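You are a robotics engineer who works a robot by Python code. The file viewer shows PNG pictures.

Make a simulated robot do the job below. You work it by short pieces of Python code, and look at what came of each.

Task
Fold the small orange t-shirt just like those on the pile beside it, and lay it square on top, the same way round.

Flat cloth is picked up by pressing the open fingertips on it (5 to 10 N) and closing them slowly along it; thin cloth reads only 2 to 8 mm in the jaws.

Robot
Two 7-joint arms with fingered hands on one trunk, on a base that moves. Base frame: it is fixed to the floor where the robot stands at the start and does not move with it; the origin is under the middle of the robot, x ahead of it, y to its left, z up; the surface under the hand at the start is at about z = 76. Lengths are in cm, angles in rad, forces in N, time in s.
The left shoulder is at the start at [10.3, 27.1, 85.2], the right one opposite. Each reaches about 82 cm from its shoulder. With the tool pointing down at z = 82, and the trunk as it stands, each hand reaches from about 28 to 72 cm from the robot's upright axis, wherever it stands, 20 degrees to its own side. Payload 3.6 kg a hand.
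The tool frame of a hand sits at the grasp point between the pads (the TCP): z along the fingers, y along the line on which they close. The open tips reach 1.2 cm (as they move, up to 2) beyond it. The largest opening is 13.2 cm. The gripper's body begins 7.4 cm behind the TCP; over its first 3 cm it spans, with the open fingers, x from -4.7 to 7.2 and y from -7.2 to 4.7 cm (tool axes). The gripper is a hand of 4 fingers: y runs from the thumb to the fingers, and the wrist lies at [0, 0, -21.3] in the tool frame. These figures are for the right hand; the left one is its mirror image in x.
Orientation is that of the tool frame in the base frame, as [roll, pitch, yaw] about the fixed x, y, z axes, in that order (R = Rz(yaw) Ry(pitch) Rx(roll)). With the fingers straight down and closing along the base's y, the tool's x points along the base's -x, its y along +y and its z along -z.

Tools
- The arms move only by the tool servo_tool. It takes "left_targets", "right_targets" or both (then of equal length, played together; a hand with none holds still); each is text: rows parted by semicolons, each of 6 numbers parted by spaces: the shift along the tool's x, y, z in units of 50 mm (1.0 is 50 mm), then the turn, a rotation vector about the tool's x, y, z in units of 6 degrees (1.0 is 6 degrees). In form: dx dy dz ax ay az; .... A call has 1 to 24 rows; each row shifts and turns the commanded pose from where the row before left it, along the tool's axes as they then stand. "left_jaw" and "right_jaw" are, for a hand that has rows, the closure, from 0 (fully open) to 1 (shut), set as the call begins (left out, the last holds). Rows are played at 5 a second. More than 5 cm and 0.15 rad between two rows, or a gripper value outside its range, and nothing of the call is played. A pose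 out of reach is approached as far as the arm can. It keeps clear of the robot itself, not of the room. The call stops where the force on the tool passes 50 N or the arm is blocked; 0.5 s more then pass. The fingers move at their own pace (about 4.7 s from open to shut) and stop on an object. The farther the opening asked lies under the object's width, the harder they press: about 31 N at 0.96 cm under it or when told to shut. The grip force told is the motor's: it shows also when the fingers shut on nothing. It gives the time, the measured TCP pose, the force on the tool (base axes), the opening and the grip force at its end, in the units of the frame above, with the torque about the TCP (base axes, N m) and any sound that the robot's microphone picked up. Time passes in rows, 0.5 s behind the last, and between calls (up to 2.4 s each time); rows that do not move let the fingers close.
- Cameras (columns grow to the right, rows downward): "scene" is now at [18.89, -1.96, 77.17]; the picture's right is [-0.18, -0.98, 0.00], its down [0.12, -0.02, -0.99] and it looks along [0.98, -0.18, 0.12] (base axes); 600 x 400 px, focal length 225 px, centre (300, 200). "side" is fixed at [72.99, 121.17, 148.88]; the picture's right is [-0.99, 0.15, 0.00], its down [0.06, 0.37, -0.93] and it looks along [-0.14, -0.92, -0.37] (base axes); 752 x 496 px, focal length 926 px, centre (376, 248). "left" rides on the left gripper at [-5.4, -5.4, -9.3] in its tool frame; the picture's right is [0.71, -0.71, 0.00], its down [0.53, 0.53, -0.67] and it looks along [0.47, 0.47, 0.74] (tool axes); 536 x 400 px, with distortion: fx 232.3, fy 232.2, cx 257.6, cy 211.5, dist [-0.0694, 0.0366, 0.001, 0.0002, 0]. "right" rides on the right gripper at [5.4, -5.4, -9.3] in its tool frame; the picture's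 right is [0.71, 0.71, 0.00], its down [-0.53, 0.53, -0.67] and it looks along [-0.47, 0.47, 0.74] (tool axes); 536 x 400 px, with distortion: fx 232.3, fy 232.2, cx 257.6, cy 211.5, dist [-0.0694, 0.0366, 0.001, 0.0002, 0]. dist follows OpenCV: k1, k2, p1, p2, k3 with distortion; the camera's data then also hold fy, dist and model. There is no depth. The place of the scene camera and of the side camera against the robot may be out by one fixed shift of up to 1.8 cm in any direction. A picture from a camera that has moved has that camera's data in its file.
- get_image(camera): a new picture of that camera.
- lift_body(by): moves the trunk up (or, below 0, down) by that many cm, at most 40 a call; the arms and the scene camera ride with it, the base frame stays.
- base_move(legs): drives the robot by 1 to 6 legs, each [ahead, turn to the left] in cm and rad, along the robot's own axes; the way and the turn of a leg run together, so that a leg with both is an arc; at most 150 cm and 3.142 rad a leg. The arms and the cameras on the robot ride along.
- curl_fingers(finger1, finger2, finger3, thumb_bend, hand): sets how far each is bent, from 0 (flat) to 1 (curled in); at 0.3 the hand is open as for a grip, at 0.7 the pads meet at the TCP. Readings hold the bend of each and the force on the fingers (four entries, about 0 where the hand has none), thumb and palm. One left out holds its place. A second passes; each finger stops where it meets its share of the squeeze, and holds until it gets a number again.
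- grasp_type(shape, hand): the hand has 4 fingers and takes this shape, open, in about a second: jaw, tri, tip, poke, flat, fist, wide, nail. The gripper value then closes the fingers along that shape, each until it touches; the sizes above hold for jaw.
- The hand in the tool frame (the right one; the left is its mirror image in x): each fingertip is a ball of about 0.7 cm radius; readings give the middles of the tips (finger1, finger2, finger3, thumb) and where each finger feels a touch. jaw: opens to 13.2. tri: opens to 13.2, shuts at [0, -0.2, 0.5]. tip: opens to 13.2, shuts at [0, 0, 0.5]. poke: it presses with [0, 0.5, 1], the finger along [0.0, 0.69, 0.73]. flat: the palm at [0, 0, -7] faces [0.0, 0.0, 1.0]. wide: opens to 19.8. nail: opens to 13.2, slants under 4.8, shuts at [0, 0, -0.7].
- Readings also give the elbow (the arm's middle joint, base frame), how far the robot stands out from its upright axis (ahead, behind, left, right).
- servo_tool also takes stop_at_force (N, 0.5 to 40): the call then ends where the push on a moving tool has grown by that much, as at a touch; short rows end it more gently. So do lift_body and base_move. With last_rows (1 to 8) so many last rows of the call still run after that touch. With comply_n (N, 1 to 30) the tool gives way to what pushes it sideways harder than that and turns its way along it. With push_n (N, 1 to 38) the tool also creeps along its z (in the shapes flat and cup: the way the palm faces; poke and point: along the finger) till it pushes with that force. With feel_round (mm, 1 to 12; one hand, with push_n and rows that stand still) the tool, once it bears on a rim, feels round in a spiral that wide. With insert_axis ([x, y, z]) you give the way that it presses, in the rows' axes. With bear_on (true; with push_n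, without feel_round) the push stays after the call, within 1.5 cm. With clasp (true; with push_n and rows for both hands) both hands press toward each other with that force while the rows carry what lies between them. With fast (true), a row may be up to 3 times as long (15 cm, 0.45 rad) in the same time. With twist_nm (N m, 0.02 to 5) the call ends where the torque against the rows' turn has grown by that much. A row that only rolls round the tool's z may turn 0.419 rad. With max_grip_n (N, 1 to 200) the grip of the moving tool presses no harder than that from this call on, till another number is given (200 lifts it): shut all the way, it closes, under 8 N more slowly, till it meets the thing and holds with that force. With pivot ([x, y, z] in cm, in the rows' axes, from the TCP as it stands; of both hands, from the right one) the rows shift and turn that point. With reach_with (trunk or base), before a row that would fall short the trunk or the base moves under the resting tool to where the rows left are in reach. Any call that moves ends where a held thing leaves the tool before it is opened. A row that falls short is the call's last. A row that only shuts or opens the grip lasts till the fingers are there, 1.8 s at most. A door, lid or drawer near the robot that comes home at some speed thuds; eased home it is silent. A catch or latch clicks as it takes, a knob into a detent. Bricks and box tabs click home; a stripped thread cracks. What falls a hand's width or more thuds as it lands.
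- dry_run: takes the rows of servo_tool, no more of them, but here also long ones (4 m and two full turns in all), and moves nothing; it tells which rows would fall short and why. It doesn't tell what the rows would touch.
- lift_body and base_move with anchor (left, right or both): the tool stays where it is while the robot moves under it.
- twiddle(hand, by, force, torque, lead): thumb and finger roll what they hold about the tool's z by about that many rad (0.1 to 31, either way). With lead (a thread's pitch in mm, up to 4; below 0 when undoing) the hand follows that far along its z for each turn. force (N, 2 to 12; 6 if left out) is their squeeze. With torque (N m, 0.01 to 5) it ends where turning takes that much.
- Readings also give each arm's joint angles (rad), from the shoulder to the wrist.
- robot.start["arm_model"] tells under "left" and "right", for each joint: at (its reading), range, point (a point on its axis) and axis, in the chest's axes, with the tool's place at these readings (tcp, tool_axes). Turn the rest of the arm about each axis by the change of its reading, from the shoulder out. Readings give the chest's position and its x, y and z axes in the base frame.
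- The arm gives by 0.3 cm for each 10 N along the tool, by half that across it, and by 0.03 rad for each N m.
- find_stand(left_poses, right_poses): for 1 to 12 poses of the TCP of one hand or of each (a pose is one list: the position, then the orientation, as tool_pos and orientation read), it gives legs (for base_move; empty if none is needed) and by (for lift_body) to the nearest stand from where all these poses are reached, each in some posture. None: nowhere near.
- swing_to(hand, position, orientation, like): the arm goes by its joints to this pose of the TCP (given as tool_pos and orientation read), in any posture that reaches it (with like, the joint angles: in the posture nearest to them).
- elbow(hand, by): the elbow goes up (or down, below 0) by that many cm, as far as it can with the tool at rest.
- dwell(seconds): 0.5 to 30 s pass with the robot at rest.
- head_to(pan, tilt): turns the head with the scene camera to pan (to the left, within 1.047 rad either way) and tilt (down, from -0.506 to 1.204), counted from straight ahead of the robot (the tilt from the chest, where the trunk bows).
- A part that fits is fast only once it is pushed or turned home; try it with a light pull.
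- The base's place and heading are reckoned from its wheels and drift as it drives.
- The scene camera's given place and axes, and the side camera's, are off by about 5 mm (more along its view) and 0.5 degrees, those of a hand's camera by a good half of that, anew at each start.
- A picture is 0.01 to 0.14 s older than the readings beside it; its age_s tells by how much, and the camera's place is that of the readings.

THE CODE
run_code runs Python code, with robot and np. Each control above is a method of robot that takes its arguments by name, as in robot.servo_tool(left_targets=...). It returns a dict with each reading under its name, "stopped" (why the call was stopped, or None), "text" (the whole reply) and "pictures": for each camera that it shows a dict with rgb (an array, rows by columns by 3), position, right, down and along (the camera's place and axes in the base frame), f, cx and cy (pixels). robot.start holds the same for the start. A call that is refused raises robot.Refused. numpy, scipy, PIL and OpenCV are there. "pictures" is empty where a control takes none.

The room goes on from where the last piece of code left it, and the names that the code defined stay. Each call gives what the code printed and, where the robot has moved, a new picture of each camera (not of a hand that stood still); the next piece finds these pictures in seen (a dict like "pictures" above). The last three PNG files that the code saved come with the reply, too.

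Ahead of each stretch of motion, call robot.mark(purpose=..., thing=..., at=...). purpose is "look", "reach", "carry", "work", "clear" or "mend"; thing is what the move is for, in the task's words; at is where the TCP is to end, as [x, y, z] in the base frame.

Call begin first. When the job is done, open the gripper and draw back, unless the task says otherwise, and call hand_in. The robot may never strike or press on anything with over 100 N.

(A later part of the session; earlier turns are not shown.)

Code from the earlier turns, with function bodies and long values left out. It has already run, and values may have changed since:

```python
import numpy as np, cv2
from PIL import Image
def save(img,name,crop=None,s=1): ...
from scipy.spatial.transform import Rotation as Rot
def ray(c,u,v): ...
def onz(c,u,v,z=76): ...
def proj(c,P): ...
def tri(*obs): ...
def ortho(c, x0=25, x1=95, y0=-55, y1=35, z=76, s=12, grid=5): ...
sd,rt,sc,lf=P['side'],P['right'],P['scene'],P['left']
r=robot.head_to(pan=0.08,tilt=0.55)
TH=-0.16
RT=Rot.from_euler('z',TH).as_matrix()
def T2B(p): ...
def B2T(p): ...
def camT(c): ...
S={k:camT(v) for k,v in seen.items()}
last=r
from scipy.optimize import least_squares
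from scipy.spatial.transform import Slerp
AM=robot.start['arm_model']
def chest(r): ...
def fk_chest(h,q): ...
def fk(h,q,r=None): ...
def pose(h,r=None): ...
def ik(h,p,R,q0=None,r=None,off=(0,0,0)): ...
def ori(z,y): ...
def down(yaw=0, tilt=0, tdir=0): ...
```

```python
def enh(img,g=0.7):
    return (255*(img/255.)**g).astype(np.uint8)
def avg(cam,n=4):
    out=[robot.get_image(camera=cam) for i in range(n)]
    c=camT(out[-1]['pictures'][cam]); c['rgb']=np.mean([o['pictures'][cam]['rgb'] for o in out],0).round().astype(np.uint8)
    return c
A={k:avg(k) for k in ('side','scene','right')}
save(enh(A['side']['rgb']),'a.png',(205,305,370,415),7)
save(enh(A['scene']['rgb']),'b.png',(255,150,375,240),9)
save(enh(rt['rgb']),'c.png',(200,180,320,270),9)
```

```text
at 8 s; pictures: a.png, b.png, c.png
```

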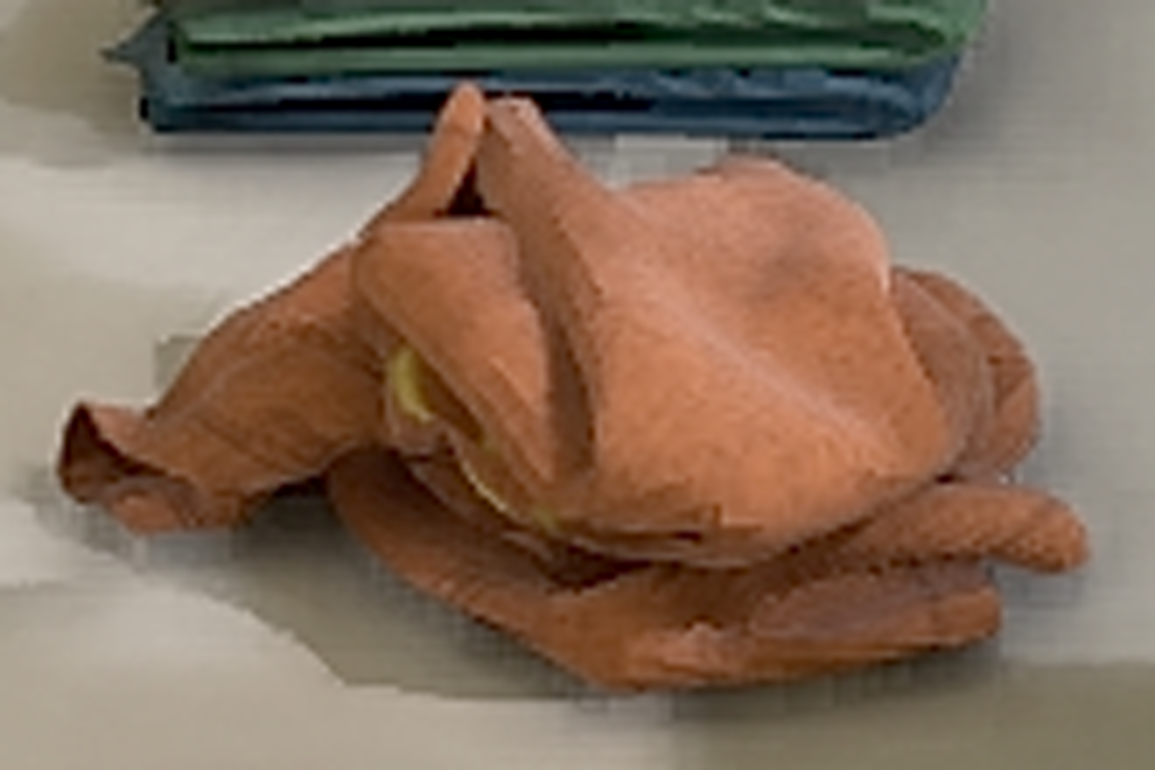

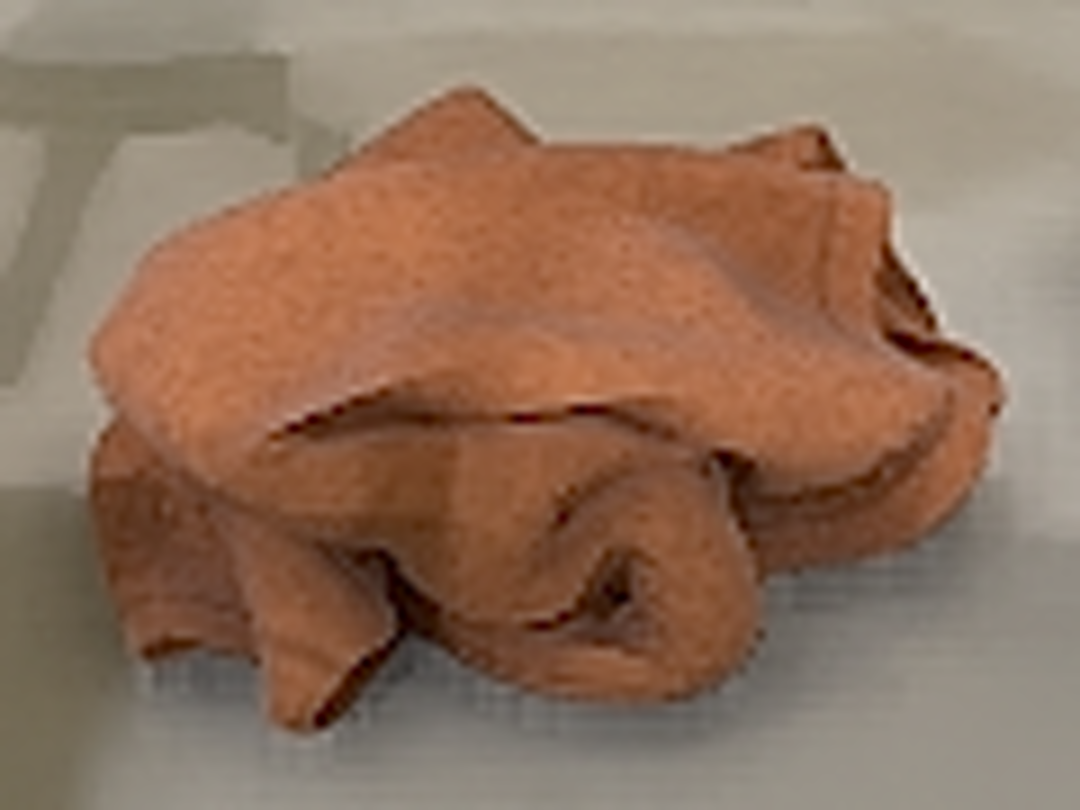

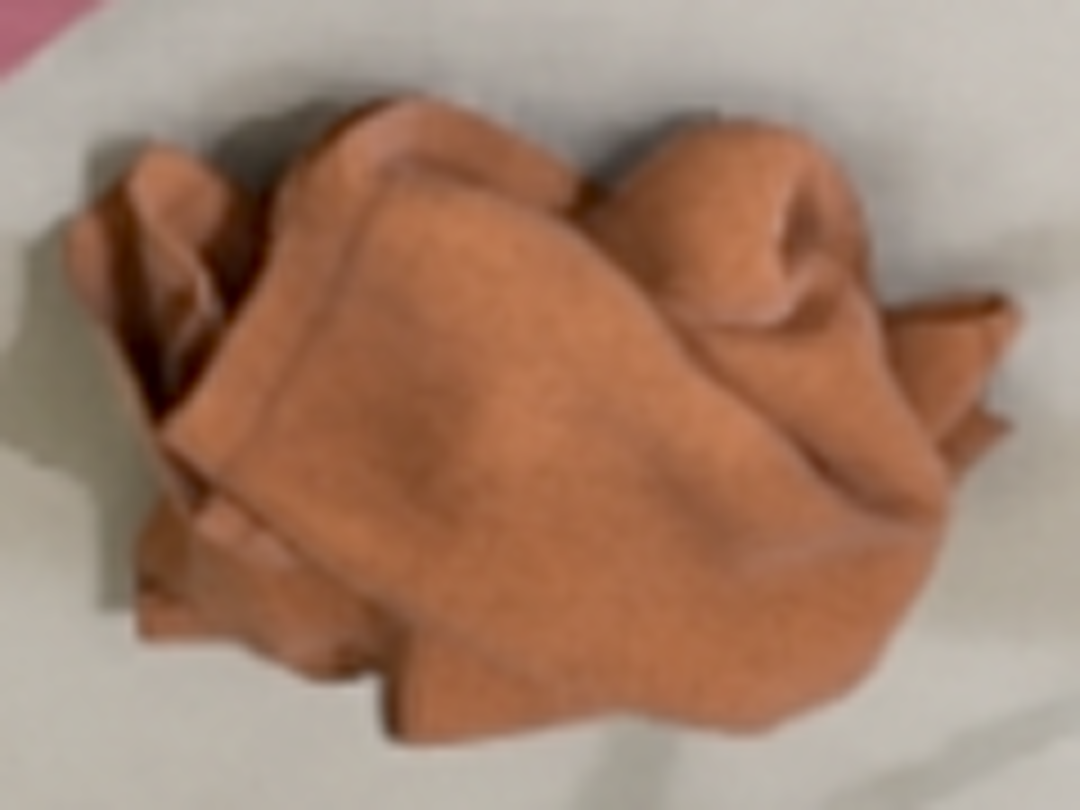

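```python
rt0=camT(rt); sd_=A['side']; sc_=A['scene']; rt1=A['right']
def Sd(x,y): return (sd_,205+x/7-.43,305+y/7-.43)
def Sc(x,y): return (sc_,255+x/9-.44,150+y/9-.44)
def Rr(x,y): return (rt0,200+x/9-.44,180+y/9-.44)
print('far A',tri(Sc(815,128),Rr(140,635)),tri(Sd(80,405),Rr(140,635)),tri(Sd(80,405),Sc(815,128)))
print('far B',tri(Sc(470,88),Rr(400,740)),tri(Sd(370,225),Rr(400,740)),tri(Sd(370,225),Sc(470,88)))
print('hem top',tri(Sc(887,185),Rr(165,440)),tri(Sd(510,100),Rr(165,440)))
print('near 1',tri(Sc(310,730),Rr(1015,305)),tri(Sd(1085,545),Rr(1015,305)))
print('near 2',tri(Sc(140,660),Rr(1010,428)),tri(Sd(995,625),Rr(1010,428)))
print('top',tri(Sc(95,355),Rr(760,730)))
# side camera offset check with sun
print(tri((sc_,250+985/5,140+222/5),(rt0,30+535/4,30+462/4)),tri((sd_,190+597/5,230+247/5),(rt0,30+535/4,30+462/4)),tri((rt1,229,168),(sd_,190+597/5,230+247/5)),tri((rt1,229,168),(sc_,250+985/5,140+222/5)))
save(enh(rt1['rgb']),'c.png',(255,185,375,275),9)
save(enh(sc['rgb']),'b.png',(230,190,345,245),9)
```

```text
far A (array([74.13, -3.33, 82.85]), [1.21, 1.21]) (array([79.37,  2.01, 78.04]), [0.62, 0.62]) (array([80.6 , -3.96, 76.83]), [2.31, 2.31])
far B (array([73.23,  4.42, 82.87]), [0.04, 0.04]) (array([72.22,  3.74, 83.37]), [0.46, 0.46]) (array([71.77,  4.33, 83.39]), [0.0, 0.0])
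hem top (array([71.85, -5.38, 81.41]), [0.16, 0.16]) (array([70.5 , -5.8 , 81.98]), [0.83, 0.83])
near 1 (array([57.16,  6.54, 76.24]), [0.13, 0.13]) (array([56.59,  6.26, 76.65]), [0.53, 0.53])
near 2 (array([59.13, 10.2 , 76.2 ]), [0.15, 0.15]) (array([58.47,  9.76, 76.73]), [0.56, 0.56])
top (array([68.4 , 13.21, 78.62]), [0.81, 0.81])
(array([ 66.94, -22.31,  81.12]), [0.01, 0.01]) (array([ 66.15, -22.34,  81.56]), [0.44, 0.44]) (array([ 66.45, -22.49,  81.59]), [0.74, 0.74]) (array([ 67.41, -22.43,  81.04]), [0.19, 0.19])
at 8 s; pictures: c.png, b.png
```

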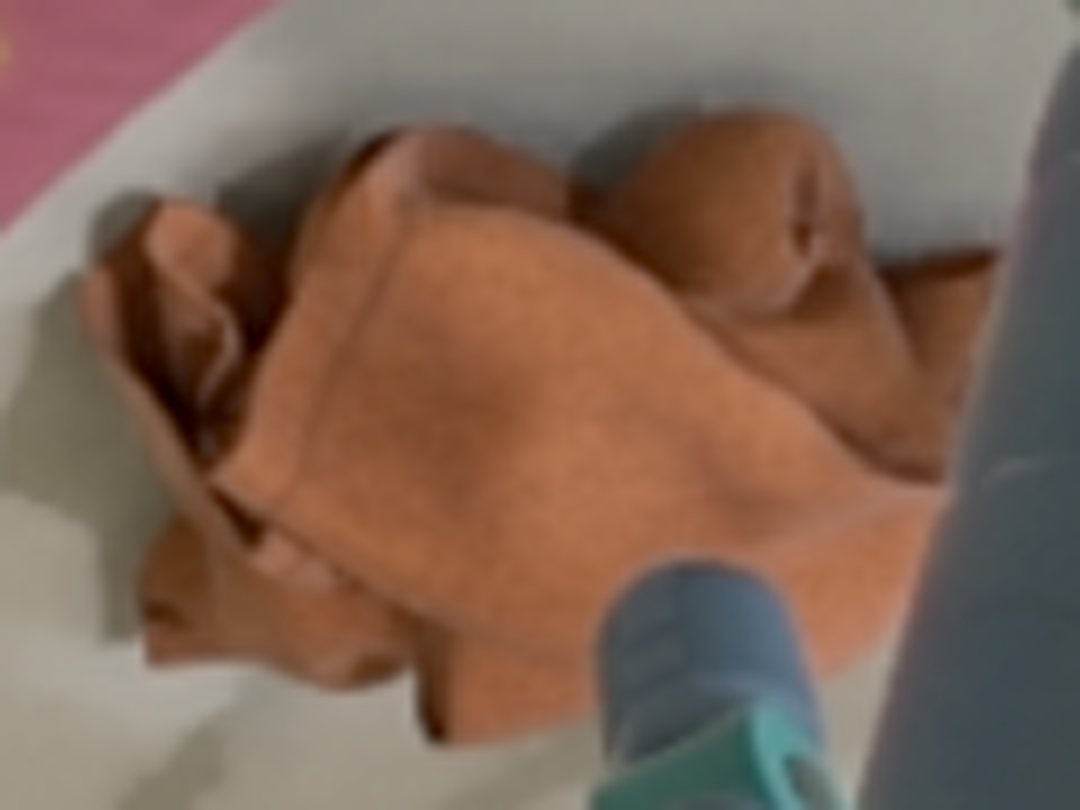

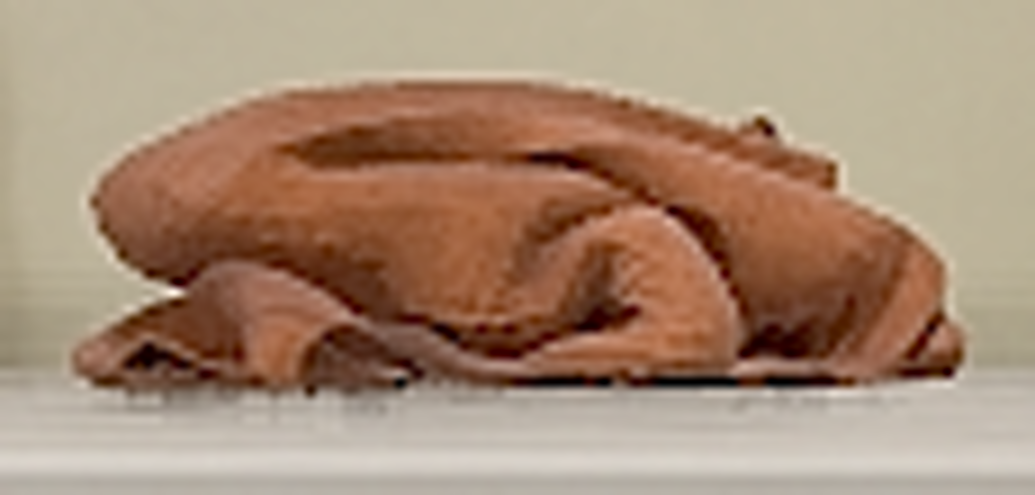

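```python
from scipy.interpolate import CubicSpline, PchipInterpolator
def upd(r):
    global last,S
    last=r
    for k,v in r.get('pictures',{}).items(): S[k]=camT(v)
    return r
def brief(r=None):
    r=r or last
    s='t=%.1f stopped=%s'%(r['time_s'],r['stopped'])
    for h in ('left','right'):
        if h+'_tool_pos' in r:
            p,R=pose(h,r)
            s+='\n %s p=%s z=%s y=%s F=%s open=%.2f grip=%.1f ff=%s'%(h,p.round(2),R[:,2].round(2),R[:,1].round(2),B2T(r[h+'_force']).round(1),r[h+'_opening'],r[h+'_finger_force'],r[h+'_finger forces'])
    for k in r:
        if 'sound' in k or 'note' in k: s+='\n %s: %s'%(k,r[k])
    print(s)
def mark(purpose,thing,p): robot.mark(purpose=purpose,thing=thing,at=[float(x) for x in T2B(p).round(1)])
def path(h,wps,n,start=None,ease=True,ts=None):
    p0,R0=start or pose(h)
    ps=[np.array(p0,float)];Rs=[R0]
    for w in wps:
        ps.append(np.array(w[0],float));Rs.append(Rs[-1] if w[1] is None else w[1])
    if ts is None:
        d=[max(np.linalg.norm(ps[i+1]-ps[i])/5,Rot.from_matrix(Rs[i+1]@Rs[i].T).magnitude()/.15,1e-3) for i in range(len(wps))]
        ts=np.r_[0,np.cumsum(d)]/sum(d)
    f=PchipInterpolator(ts,np.array(ps)); sl=Slerp(ts,Rot.from_matrix(np.array(Rs)))
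    t=np.arange(n+1)/n
    if ease: t=np.clip(.55*t+.45*(.5-.5*np.cos(np.pi*t)),0,1)
    return [(f(x),sl(x).as_matrix()) for x in t]
def rows(ps):
    out=[]
    for (p0,R0),(p1,R1) in zip(ps[:-1],ps[1:]):
        d=R0.T@(p1-p0)/5; a=Rot.from_matrix(R0.T@R1).as_rotvec()/np.radians(6)
        out.append(np.r_[d,a])
    return out
def txt(rs): return '; '.join(' '.join('%.4f'%x for x in r) for r in rs)
def plan(n,L=None,R=None,ease=True,ts=None):
    out={}
    if L is not None: out['left']=path('left',L,n,ease=ease,ts=ts)
    if R is not None: out['right']=path('right',R,n,ease=ease,ts=ts)
    return out
def chk(pl):
    for h,ps in pl.items():
        rs=np.array(rows(ps)); print(h,'n',len(rs),'max step cm %.2f rad %.3f'%(5*np.linalg.norm(rs[:,:3],axis=1).max(),np.radians(6)*np.linalg.norm(rs[:,3:],axis=1).max()))
    d=robot.dry_run(**{h+'_targets':txt(rows(ps)[:24]) for h,ps in pl.items()}); print(d['text'])
def play(pl,lj=None,rj=None,hold=0,**kw):
    RS={h:rows(ps)+[np.zeros(6)]*hold for h,ps in pl.items()}
    n=len(next(iter(RS.values())))
    for i in range(0,n,24):
        a={h+'_targets':txt(rs[i:i+24]) for h,rs in RS.items()}
        if lj is not None and i==0: a['left_jaw']=lj
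        if rj is not None and i==0: a['right_jaw']=rj
        r=upd(robot.servo_tool(**a,**kw))
        if r['stopped']: break
    brief(r); return r
def go(n,L=None,R=None,lj=None,rj=None,hold=0,ease=True,ts=None,**kw): return play(plan(n,L,R,ease,ts),lj,rj,hold,**kw)
def still(n,hands,lj=None,rj=None,**kw):
    a={h+'_targets':txt([np.zeros(6)]*n) for h in hands}
    if lj is not None: a['left_jaw']=lj
    if rj is not None: a['right_jaw']=rj
    r=upd(robot.servo_tool(**a,**kw)); brief(r); return r
mark('reach','small orange t-shirt',[60.7,13,100.8])
r=upd(robot.base_move(legs=[[9,0]])); brief(); print(r['robot x, y, heading'],r['stands out'])
```

```text
t=9.7 stopped=None
 left p=[ 60.8   12.88 100.84] z=[-0.   -0.01 -1.  ] y=[ 0.    1.   -0.01] F=[0.1 0.3 0.1] open=13.20 grip=0.1 ff=[0.1, 0.1, 0.0, 0.0, 0.0, 0.0]
 right p=[ 65.76 -27.24 102.49] z=[-0.  0. -1.] y=[-0.  1.  0.] F=[0.3 0.1 0.1] open=13.20 grip=0.0 ff=[0.1, 0.0, 0.1, 0.0, 0.1, 0.0]
[18.25, -1.53, -0.162] [56.0, 26.0, 42.0, 51.0]
at 10 s; pictures: scene, right, left, side
```

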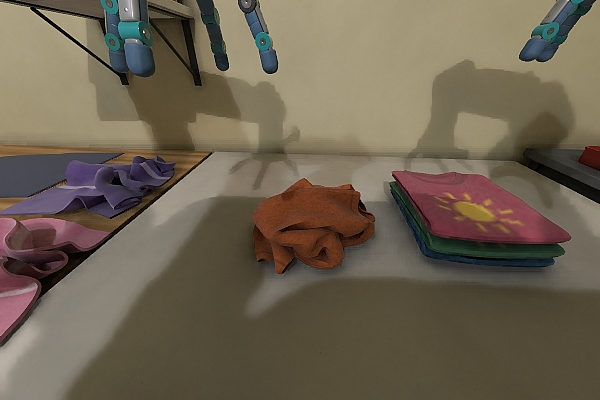

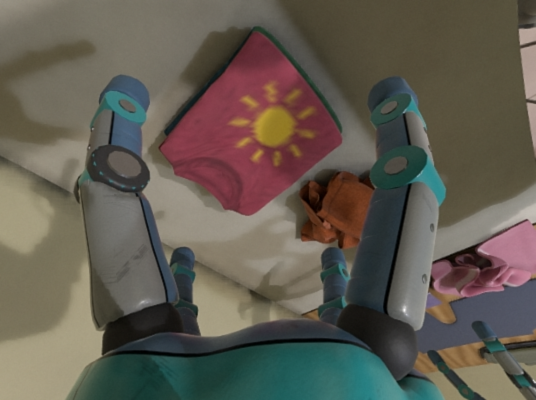

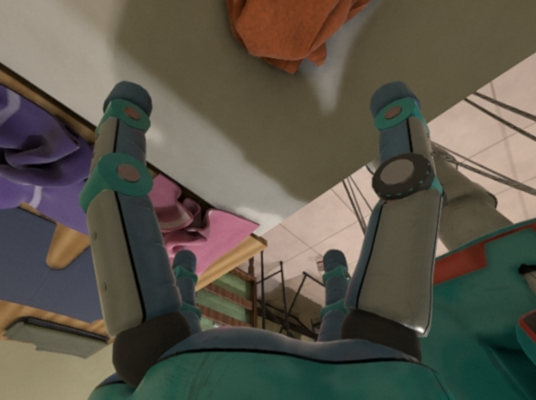

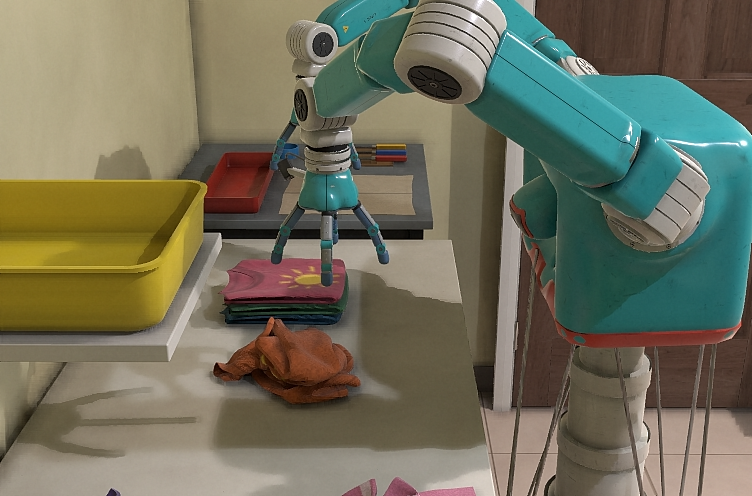

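```python
def iks(h,ps,r=None,verbose=True):
    q=np.array((r or last)[h+'_joint angles']);es=[];qs=[]
    for p,R in ps:
        q,e=ik(h,p,R,q,r);es.append(e);qs.append(q)
    if verbose: print(h,'max err %.2f'%max(es),'q end',q.round(2))
    return qs,es
for t in (0,10,15,20,25,30):
    pl=plan(24,R=[([78.5,1.5,77],down(160,t,25))]); print(t,end=' '); iks('right',pl['right'][::3])
pl=plan(24,L=[([60,8.5,77],down(135))]); iks('left',pl['left'][::3])
save(enh(S['left']['rgb']),'a.png',(215,0,385,90),6)
save(enh(avg('scene')['rgb']),'b.png',(240,170,385,285),7)
Image.fromarray(enh(ortho(S['left'],50,70,-5,20,z=77,s=36,grid=2))).save('c.png')
```

```text
0 right max err 2.87 q end [ 1.48 -0.11 -1.59  0.19 -1.38  1.19 -0.65]
10 right max err 0.43 q end [ 1.48 -0.11 -1.68  0.19 -1.32  1.09 -0.65]
15 right max err 0.00 q end [ 1.53  0.05 -1.83  0.57 -1.29  0.92 -0.42]
20 right max err 0.00 q end [ 1.56  0.14 -1.89  0.78 -1.38  0.78 -0.24]
25 right max err 0.00 q end [ 1.6   0.19 -1.98  0.93 -1.48  0.64 -0.06]
30 right max err 0.00 q end [ 1.66  0.2  -2.11  1.03 -1.6   0.49  0.18]
left max err 0.00 q end [ 2.09  0.11 -2.55  1.62 -0.47  0.38  1.65]
at 10 s; pictures: a.png, b.png, c.png
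```

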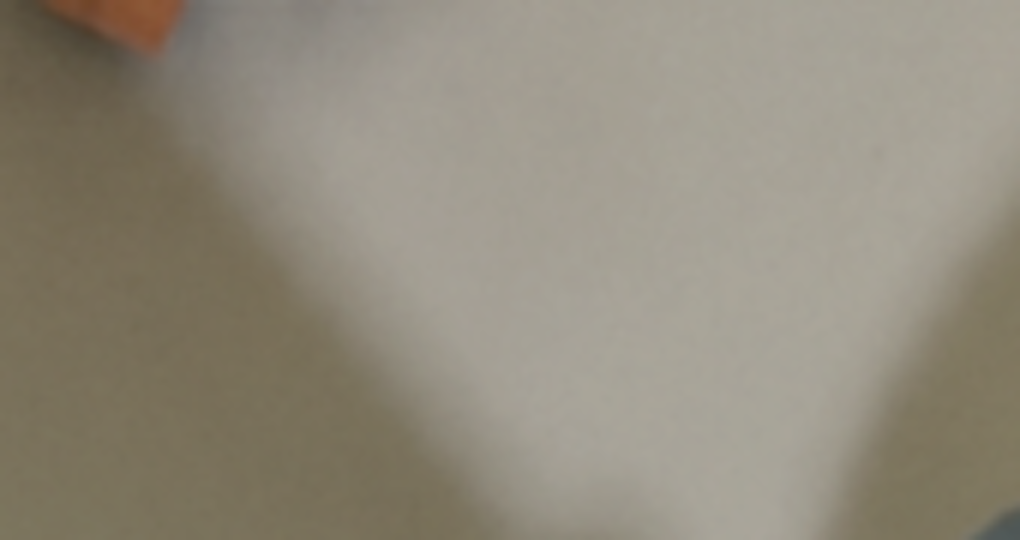

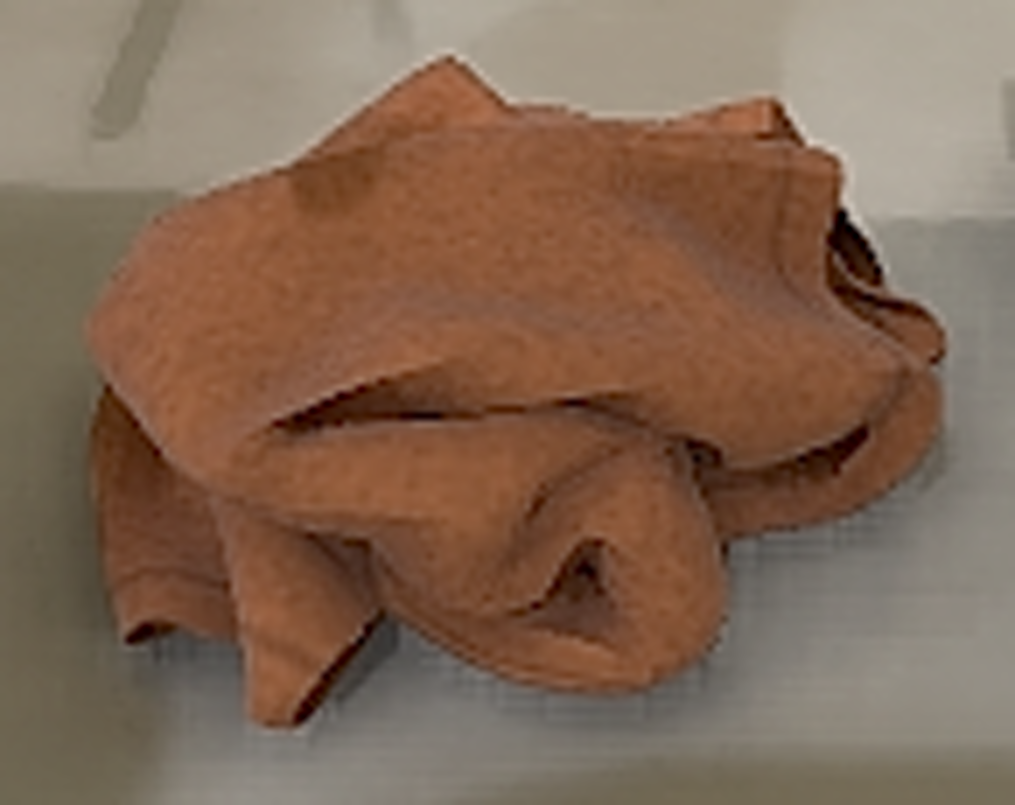

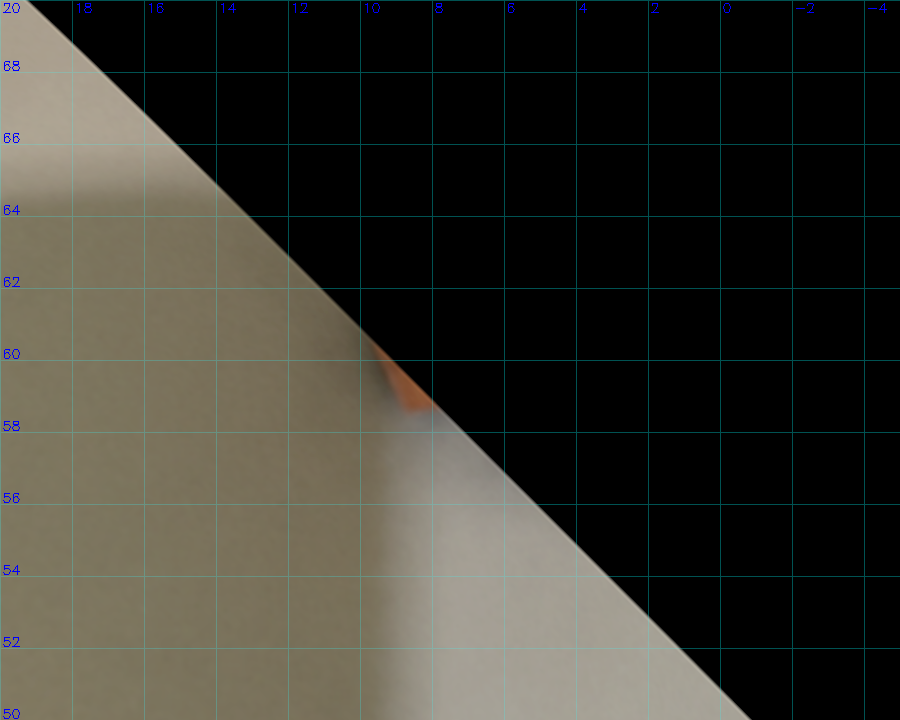

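```python
def sync():
    for k,v in seen.items(): S[k]=camT(v)
sync(); S2=dict(S)
mark('reach','sleeves of the small orange t-shirt',[58,10,86])
pl=plan(24,L=[([57,11,87],down(135,8,-60))],R=[([73,-8,95],down(110,15,25)),([78,0.5,88.5],down(160,20,25))])
chk(pl)
r=play(pl,lj=0.5,rj=0.5)
print(r['left_fingertips'],r['right_fingertips'])
```

```text
left n 24 max step cm 0.76 rad 0.123
right n 24 max step cm 1.74 rad 0.147
every row is in reach
left fingertips at the last pose, as now bent (base frame): [[53.8, 7.6, 85.6], [52.1, -2.6, 86.9], [62.3, -4.1, 87.6], [64.0, 6.0, 86.3]]
right fingertips at the last pose, as now bent (base frame): [[83.2, -15.5, 89.9], [74.0, -18.1, 86.4], [71.2, -8.3, 86.4], [80.5, -5.6, 89.9]]
t=15.7 stopped=None
 left p=[56.93 11.02 87.15] z=[ 0.07 -0.12 -0.99] y=[-0.71 -0.7   0.03] F=[-0.   0.2 -0.1] open=6.55 grip=0.0 ff=[0.0, 0.0, 0.1, 0.0, 0.0, 0.0]
 right p=[78.    0.51 88.62] z=[ 0.31  0.15 -0.94] y=[-0.31 -0.92 -0.24] F=[0.4 0.4 0. ] open=6.55 grip=0.1 ff=[0.1, 0.1, 0.1, 0.1, 0.1, 0.0]
[[-3.9, 0.05, 0.54], [0.02, 3.9, 0.45], [3.89, 0.01, 0.48], [0.07, -3.97, 0.48]] [[3.95, 0.0, 0.47], [-0.04, 3.89, 0.5], [-3.84, -0.02, 0.43], [0.02, -3.83, 0.51]]
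at 16 s; pictures: scene, right, left, side
```

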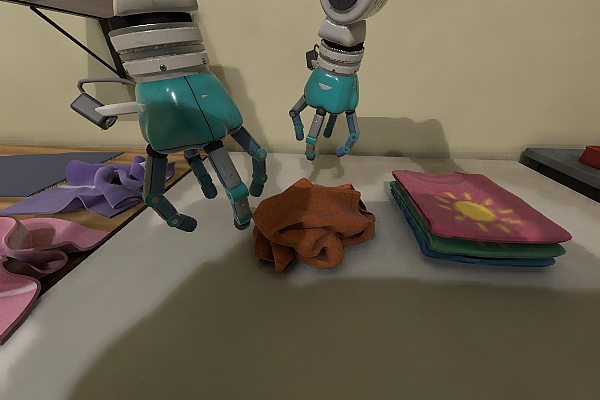

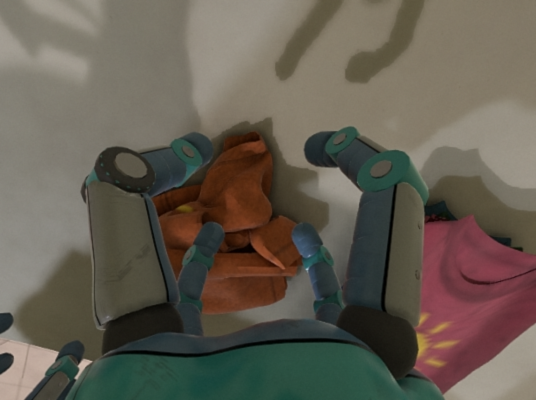

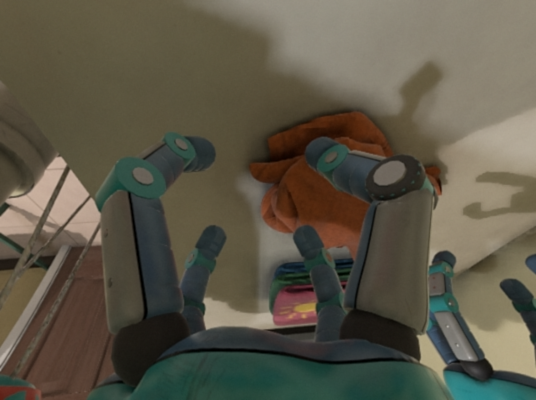

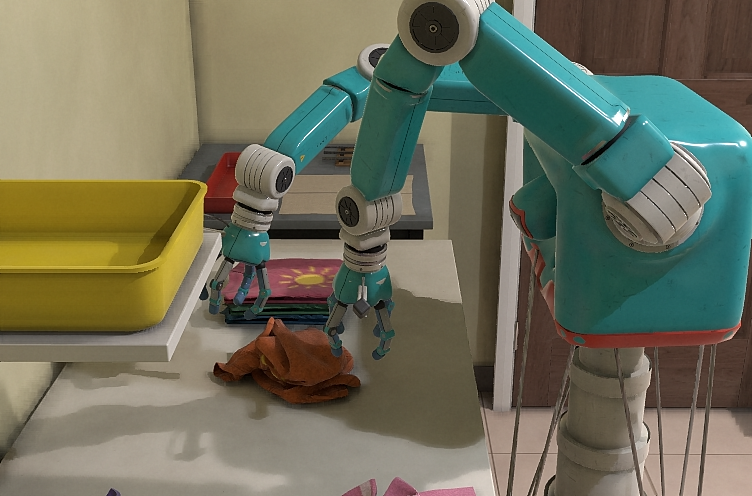

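```python
sync(); S3=dict(S)
save(enh(S['right']['rgb']),'a.png',(145,120,325,320),5)
save(enh(S['left']['rgb']),'b.png',(235,95,455,270),5)
Image.fromarray(np.hstack([enh(ortho(S['right'],66,86,-8,10,z=77.5,s=32,grid=2)),enh(ortho(S['left'],52,72,-2,16,z=77,s=32,grid=2))])).save('c.png')
```

```text
at 16 s; pictures: a.png, b.png, c.png
```

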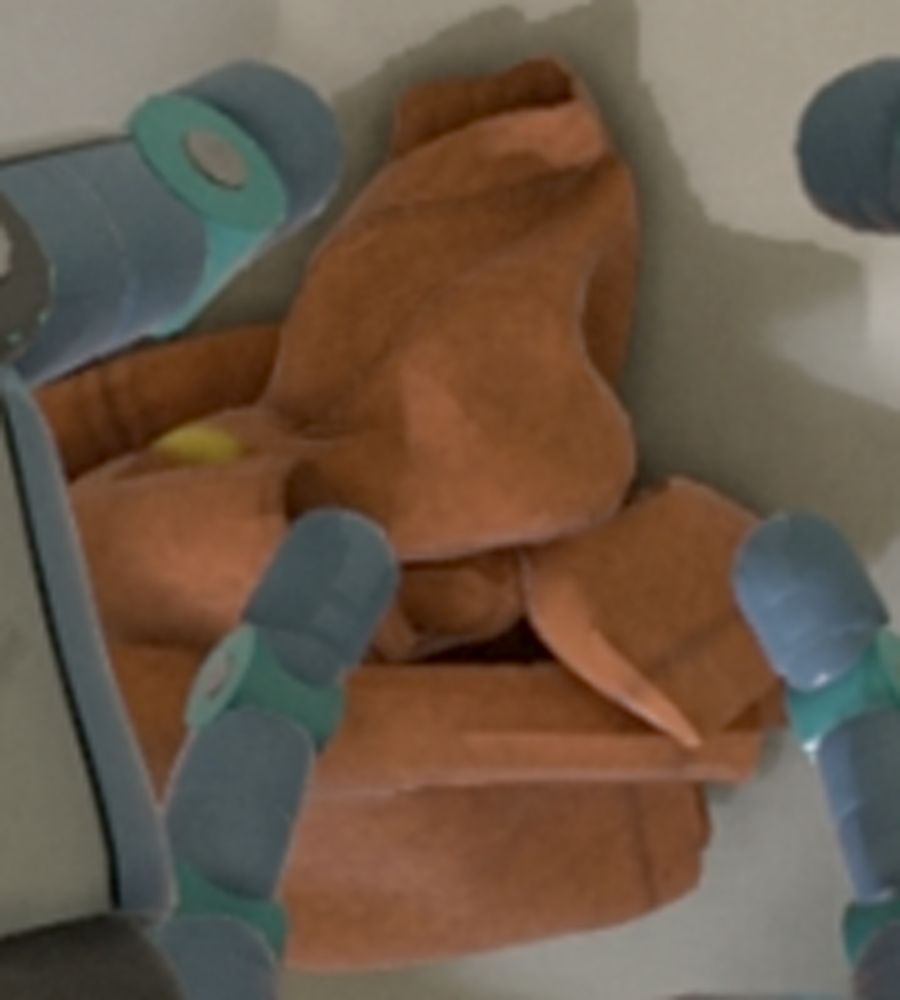

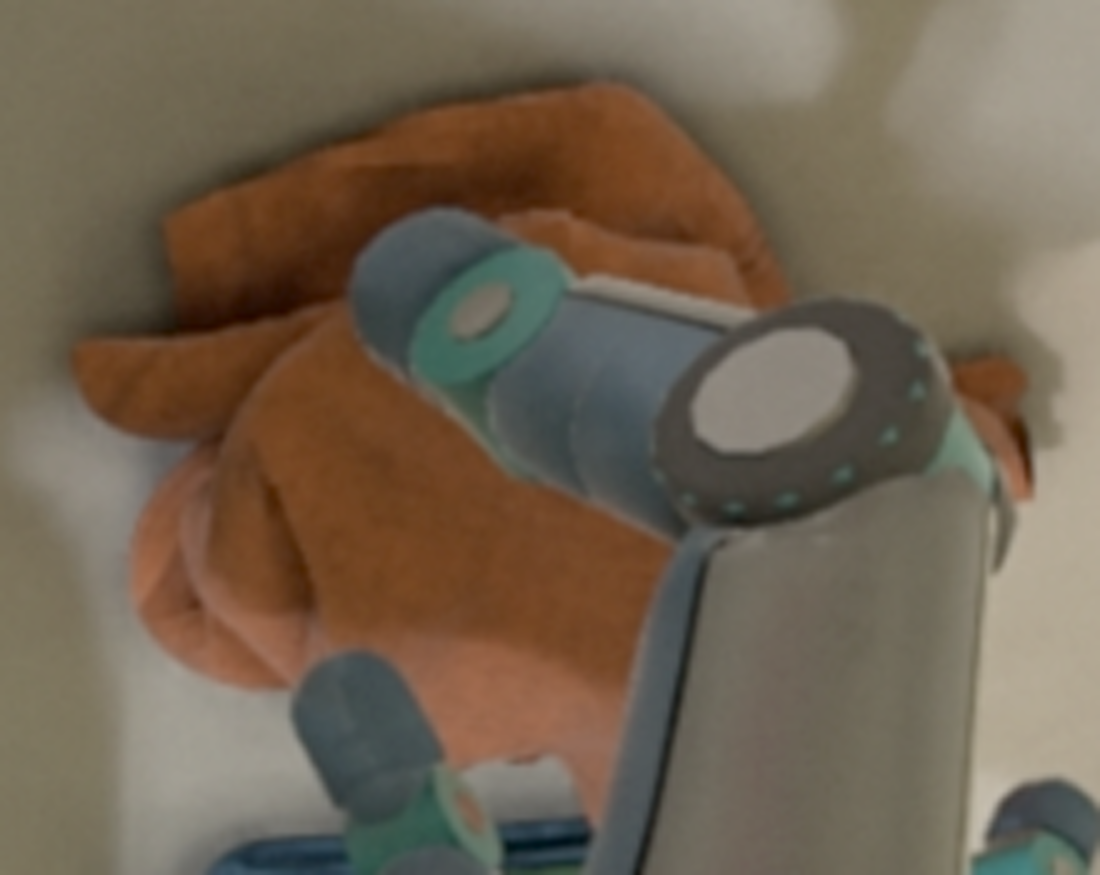

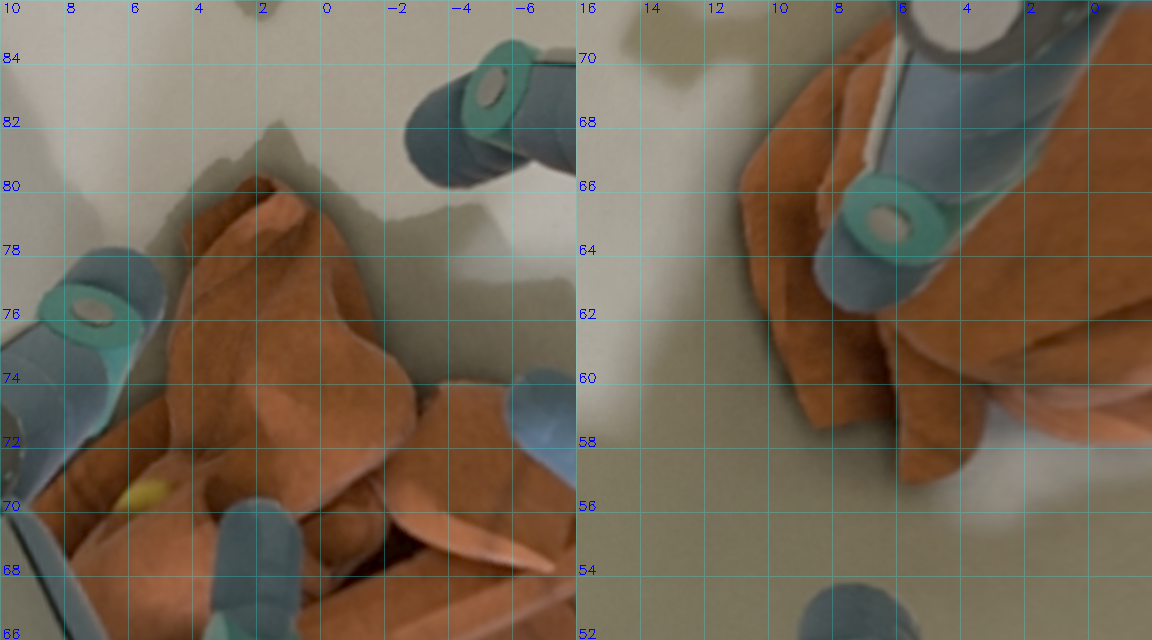

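```python
def tips(h,r=None):
    r=r or last; p,R=pose(h,r); return np.array([p+R@np.array(t) for t in r[h+'_fingertips']])
def overlay(c,pts,crop,s,g=.7):
    x0,y0,x1,y1=crop; im=cv2.resize(enh(c['rgb'],g)[y0:y1,x0:x1],None,fx=s,fy=s,interpolation=cv2.INTER_CUBIC)
    for u,v in proj(c,pts):
        cv2.circle(im,(int((u-x0+.5)*s),int((v-y0+.5)*s)),4,(255,255,0),-1)
    return im
pts=np.vstack([tips('left'),tips('right')])
Image.fromarray(overlay(S['scene'],pts,(130,100,390,290),4)).save('a.png')
Image.fromarray(overlay(S['side'],pts,(190,260,410,410),5)).save('b.png')
Image.fromarray(overlay(S['left'],tips('left'),(100,90,450,300),3)).save('c.png')
print(tri((S3['scene'],257.4,261),(S3['left'],235+165/5-.4,95+218/5-.4)),onz(S3['scene'],257.4,261,76.2),onz(S3['left'],235+165/5-.4,95+218/5-.4,76.2))
print(tri((S3['side'],216,362.4),(S3['right'],145+555/5-.4,120+60/5-.4)))
```

```text
(array([58.17,  9.36, 77.63]), [0.52, 0.52]) [58.93141099 10.05134245 76.2       ] [58.73126035  8.04650488 76.2       ]
(array([79.76,  1.77, 77.34]), [0.78, 0.78])
at 16 s; pictures: a.png, b.png, c.png
```

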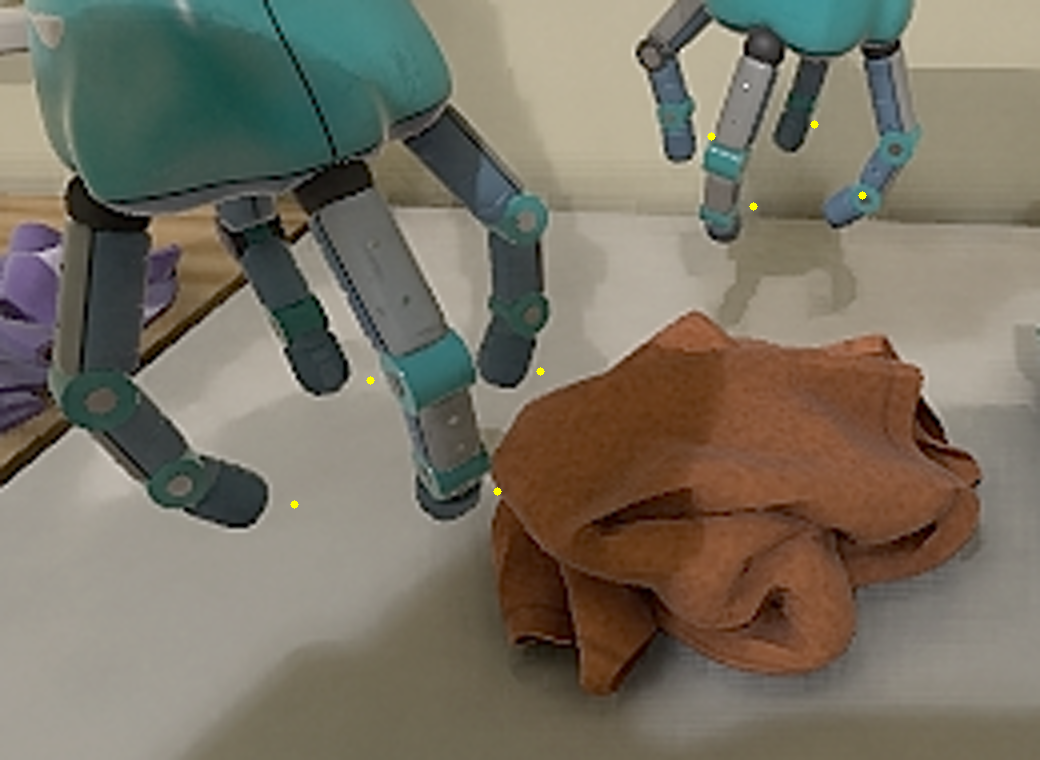

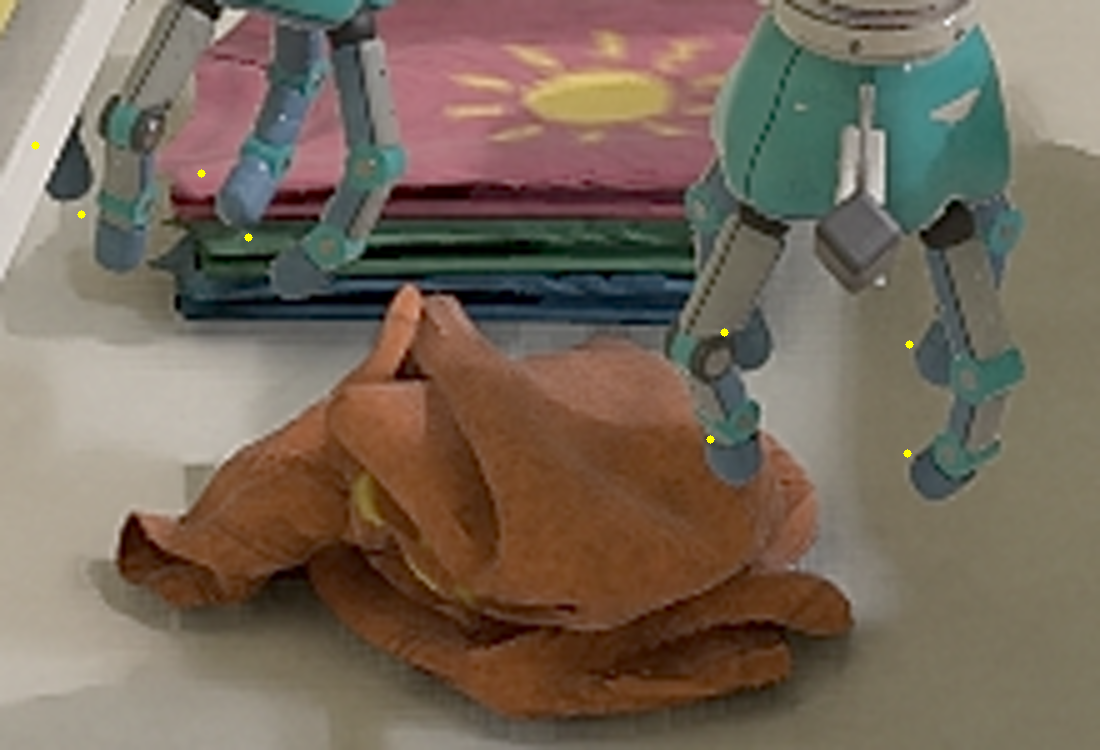

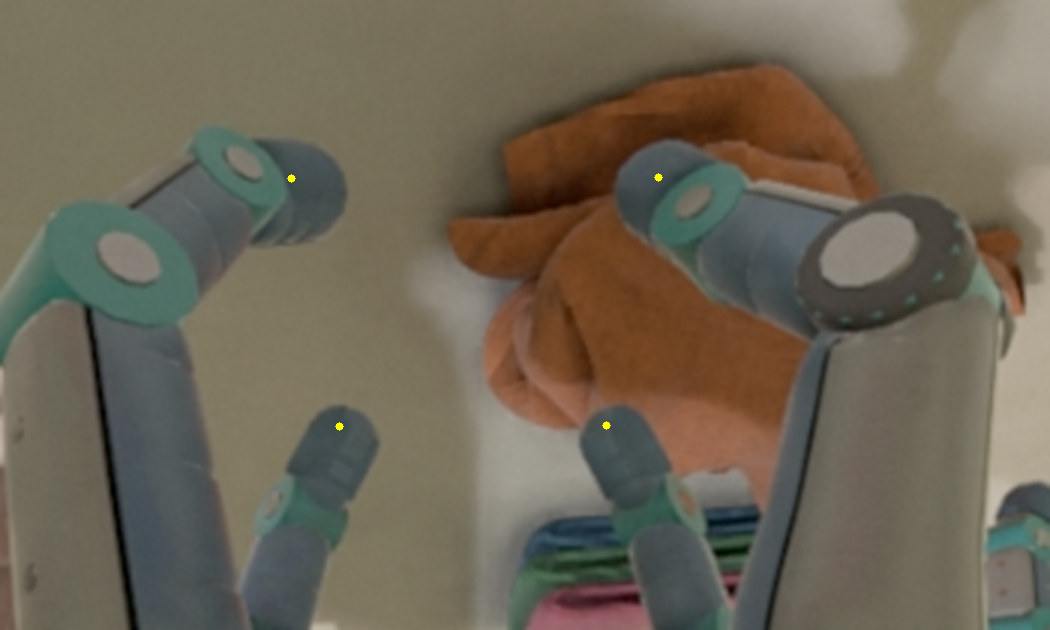

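```python
def fitcam(c,pts,uv,wr=60):
    def ap(x):
        d=dict(c); Rm=Rot.from_rotvec(x[3:]).as_matrix(); d['position']=c['position']+x[:3]
        for k in ('right','down','along'): d[k]=Rm@c[k]
        return d
    s=least_squares(lambda x:np.r_[(proj(ap(x),pts)-uv).ravel()/1.5,x[:3]/1.5,x[3:]/0.008],np.zeros(6))
    print(s.x.round(3),np.abs(proj(ap(s.x),pts)-uv).max().round(1)); return s.x
def match(c,pts,pairs,crop,s):
    pr=(proj(c,pts)-crop+.5)*s; P_=[];U=[]
    for a,b in pairs:
        i=np.argmin(np.linalg.norm(pr-a,axis=1)); P_.append(pts[i]); U.append(np.array(b)/s+crop-.5)
    return np.array(P_),np.array(U)
xs=fitcam(S['scene'],*match(S['scene'],pts,zip([(294,504),(497,491),(540,371),(370,380),(711,136),(753,206),(862,195),(814,124)],[(243,500),(447,492),(505,362),(322,370),(679,145),(720,222),(840,210),(790,135)]),np.array([130,100]),4))
xd=fitcam(S['side'],*match(S['side'],pts,zip([(35,145),(81,214),(201,173),(248,237),(724,332),(710,439),(909,344),(907,453)],[(68,178),(118,247),(241,203),(293,274),(747,345),(733,458),(938,362),(935,473)]),np.array([190,260]),5))
CORR={'scene':xs,'side':xd}
def camT(c,name=None):
    c=dict(c)
    for k in ('position','right','down','along'): c[k]=B2T(c[k])
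    name={(400,600):'scene',(496,752):'side'}.get(c['rgb'].shape[:2])
    if name in CORR:
        x=CORR[name]; Rm=Rot.from_rotvec(x[3:]).as_matrix(); c['position']=c['position']+x[:3]
        for k in ('right','down','along'): c[k]=Rm@c[k]
    return c
sync(); S3=dict(S)
print(tri((S3['scene'],257.4,261),(S3['left'],235+165/5-.4,95+218/5-.4)))
print(tri((S3['side'],216,362.4),(S3['right'],145+555/5-.4,120+60/5-.4)))
```

```text
[-0.122 -1.212 -0.173 -0.01  -0.012  0.002] 2.4
[-3.200e-02  1.608e+00  8.770e-01 -4.000e-03 -1.000e-02  1.000e-03] 2.0
(array([58.62,  8.44, 76.78]), [0.05, 0.05])
(array([80.34,  1.9 , 78.42]), [0.25, 0.25])
at 16 s; pictures: none, as the robot has not moved
```

```python
mark('reach','near sleeve of the orange t-shirt',[59.7,8.2,77.3])
r=go(8,L=[([58.6,9.2,82],down(135,8,-50)),([59.6,8.2,79.2],down(135,7,-45))],R=[([78.8,2,84],None),([79,2.2,81.5],None)],lj=0.7,rj=0.65)
r=go(6,L=[([59.7,8.2,76.4],None)],ease=False,stop_at_force=4)
print(tips('left').round(2)); print(r['text'])
```

```text
t=19.1 stopped=None
 left p=[59.61  8.11 79.21] z=[ 0.08 -0.09 -0.99] y=[-0.7  -0.71  0.01] F=[-0.1  0.1  0.2] open=3.94 grip=0.0 ff=[0.0, 0.0, 0.0, 0.0, 0.0, 0.1]
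 right p=[78.97  2.11 81.54] z=[ 0.31  0.15 -0.94] y=[-0.3  -0.92 -0.25] F=[ 0.4 -0.   0.1] open=4.51 grip=0.2 ff=[0.0, 0.0, 0.0, 0.0, 0.0, 0.1]
t=20.8 stopped=stopped in row 5 (left hand): the force on the tool changed by as much as was asked; the commanded pose now lies on the row's line, as far along as the tool got
 left p=[59.65  8.12 77.67] z=[ 0.08 -0.09 -0.99] y=[-0.71 -0.71  0.01] F=[-0.2  0.4  2.5] open=3.94 grip=0.1 ff=[0.1, 0.1, 0.1, 0.0, 0.0, 0.0]
 right p=[78.92  2.13 81.54] z=[ 0.31  0.15 -0.94] y=[-0.3  -0.92 -0.25] F=[ 0.5 -0.  -0.3] open=4.51 grip=0.1 ff=[0.0, 0.0, 0.0, 0.1, 0.0, 0.1]
[[57.82  9.95 76.88]
 [57.77  6.19 77.27]
 [61.54  6.23 77.56]
 [61.64  9.91 77.19]]
time_s: 20.8
left_tool_pos: [60.18, -1.49, 77.67]
left_orientation: [3.133, -0.124, -0.943]
left_force: [-0.1, 0.4, 2.5]
left_ft_torque: [-0.07, -0.02, 0.0]
left_opening: 3.94
left_finger_force: 0.1
left_shape: jaw
left_bend: [0.58, 0.58, 0.59, 0.58]
left_finger forces: [0.1, 0.1, 0.1, 0.0, 0.0, 0.0]
left_fingertips: [[-2.67, -0.01, 0.46], [-0.02, 2.69, 0.42], [2.64, 0.0, 0.44], [0.09, -2.68, 0.47]]
left_joint angles: [1.712, 0.52, -1.99, 1.765, -1.639, 0.77, 2.388]
left_elbow: [58.2, 22.91, 117.6]
right_tool_pos: [78.25, -10.47, 81.54]
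right_orientation: [-2.885, -0.245, -0.538]
right_force: [0.5, -0.1, -0.3]
right_ft_torque: [0.03, 0.04, 0.0]
right_opening: 4.51
right_finger_force: 0.1
right_shape: jaw
right_bend: [0.56, 0.56, 0.56, 0.56]
right_finger forces: [0.0, 0.0, 0.0, 0.1, 0.0, 0.1]
right_fingertips: [[2.98, 0.07, 0.47], [0.02, 2.94, 0.43], [-2.95, 0.04, 0.52], [-0.05, -2.99, 0.66]]
right_joint angles: [1.627, 0.197, -1.812, 0.859, -1.41, 0.85, -0.216]
right_elbow: [49.5, -28.6, 112.3]
left joints allow a turn about the tool's z of: [5.411, -0.698]
trunk travel left (down, up): [-40.0, 27.6]
robot x, y, heading: [18.23, -1.52, -0.162]
stands out: [66.0, 26.0, 37.0, 35.0]
chest position: [18.74, -1.7, 112.28]
chest axes: [[0.9862, -0.1611, -0.0387], [0.1613, 0.9869, 0.0], [0.0382, -0.0063, 0.9993]]
head pan, tilt: [0.08, 0.548]
stopped in row 5 (left hand): the force on the tool changed by as much as was asked; the commanded pose now lies on the row's line, as far along as the tool got
at 21 s; pictures: scene, right, left, side
```

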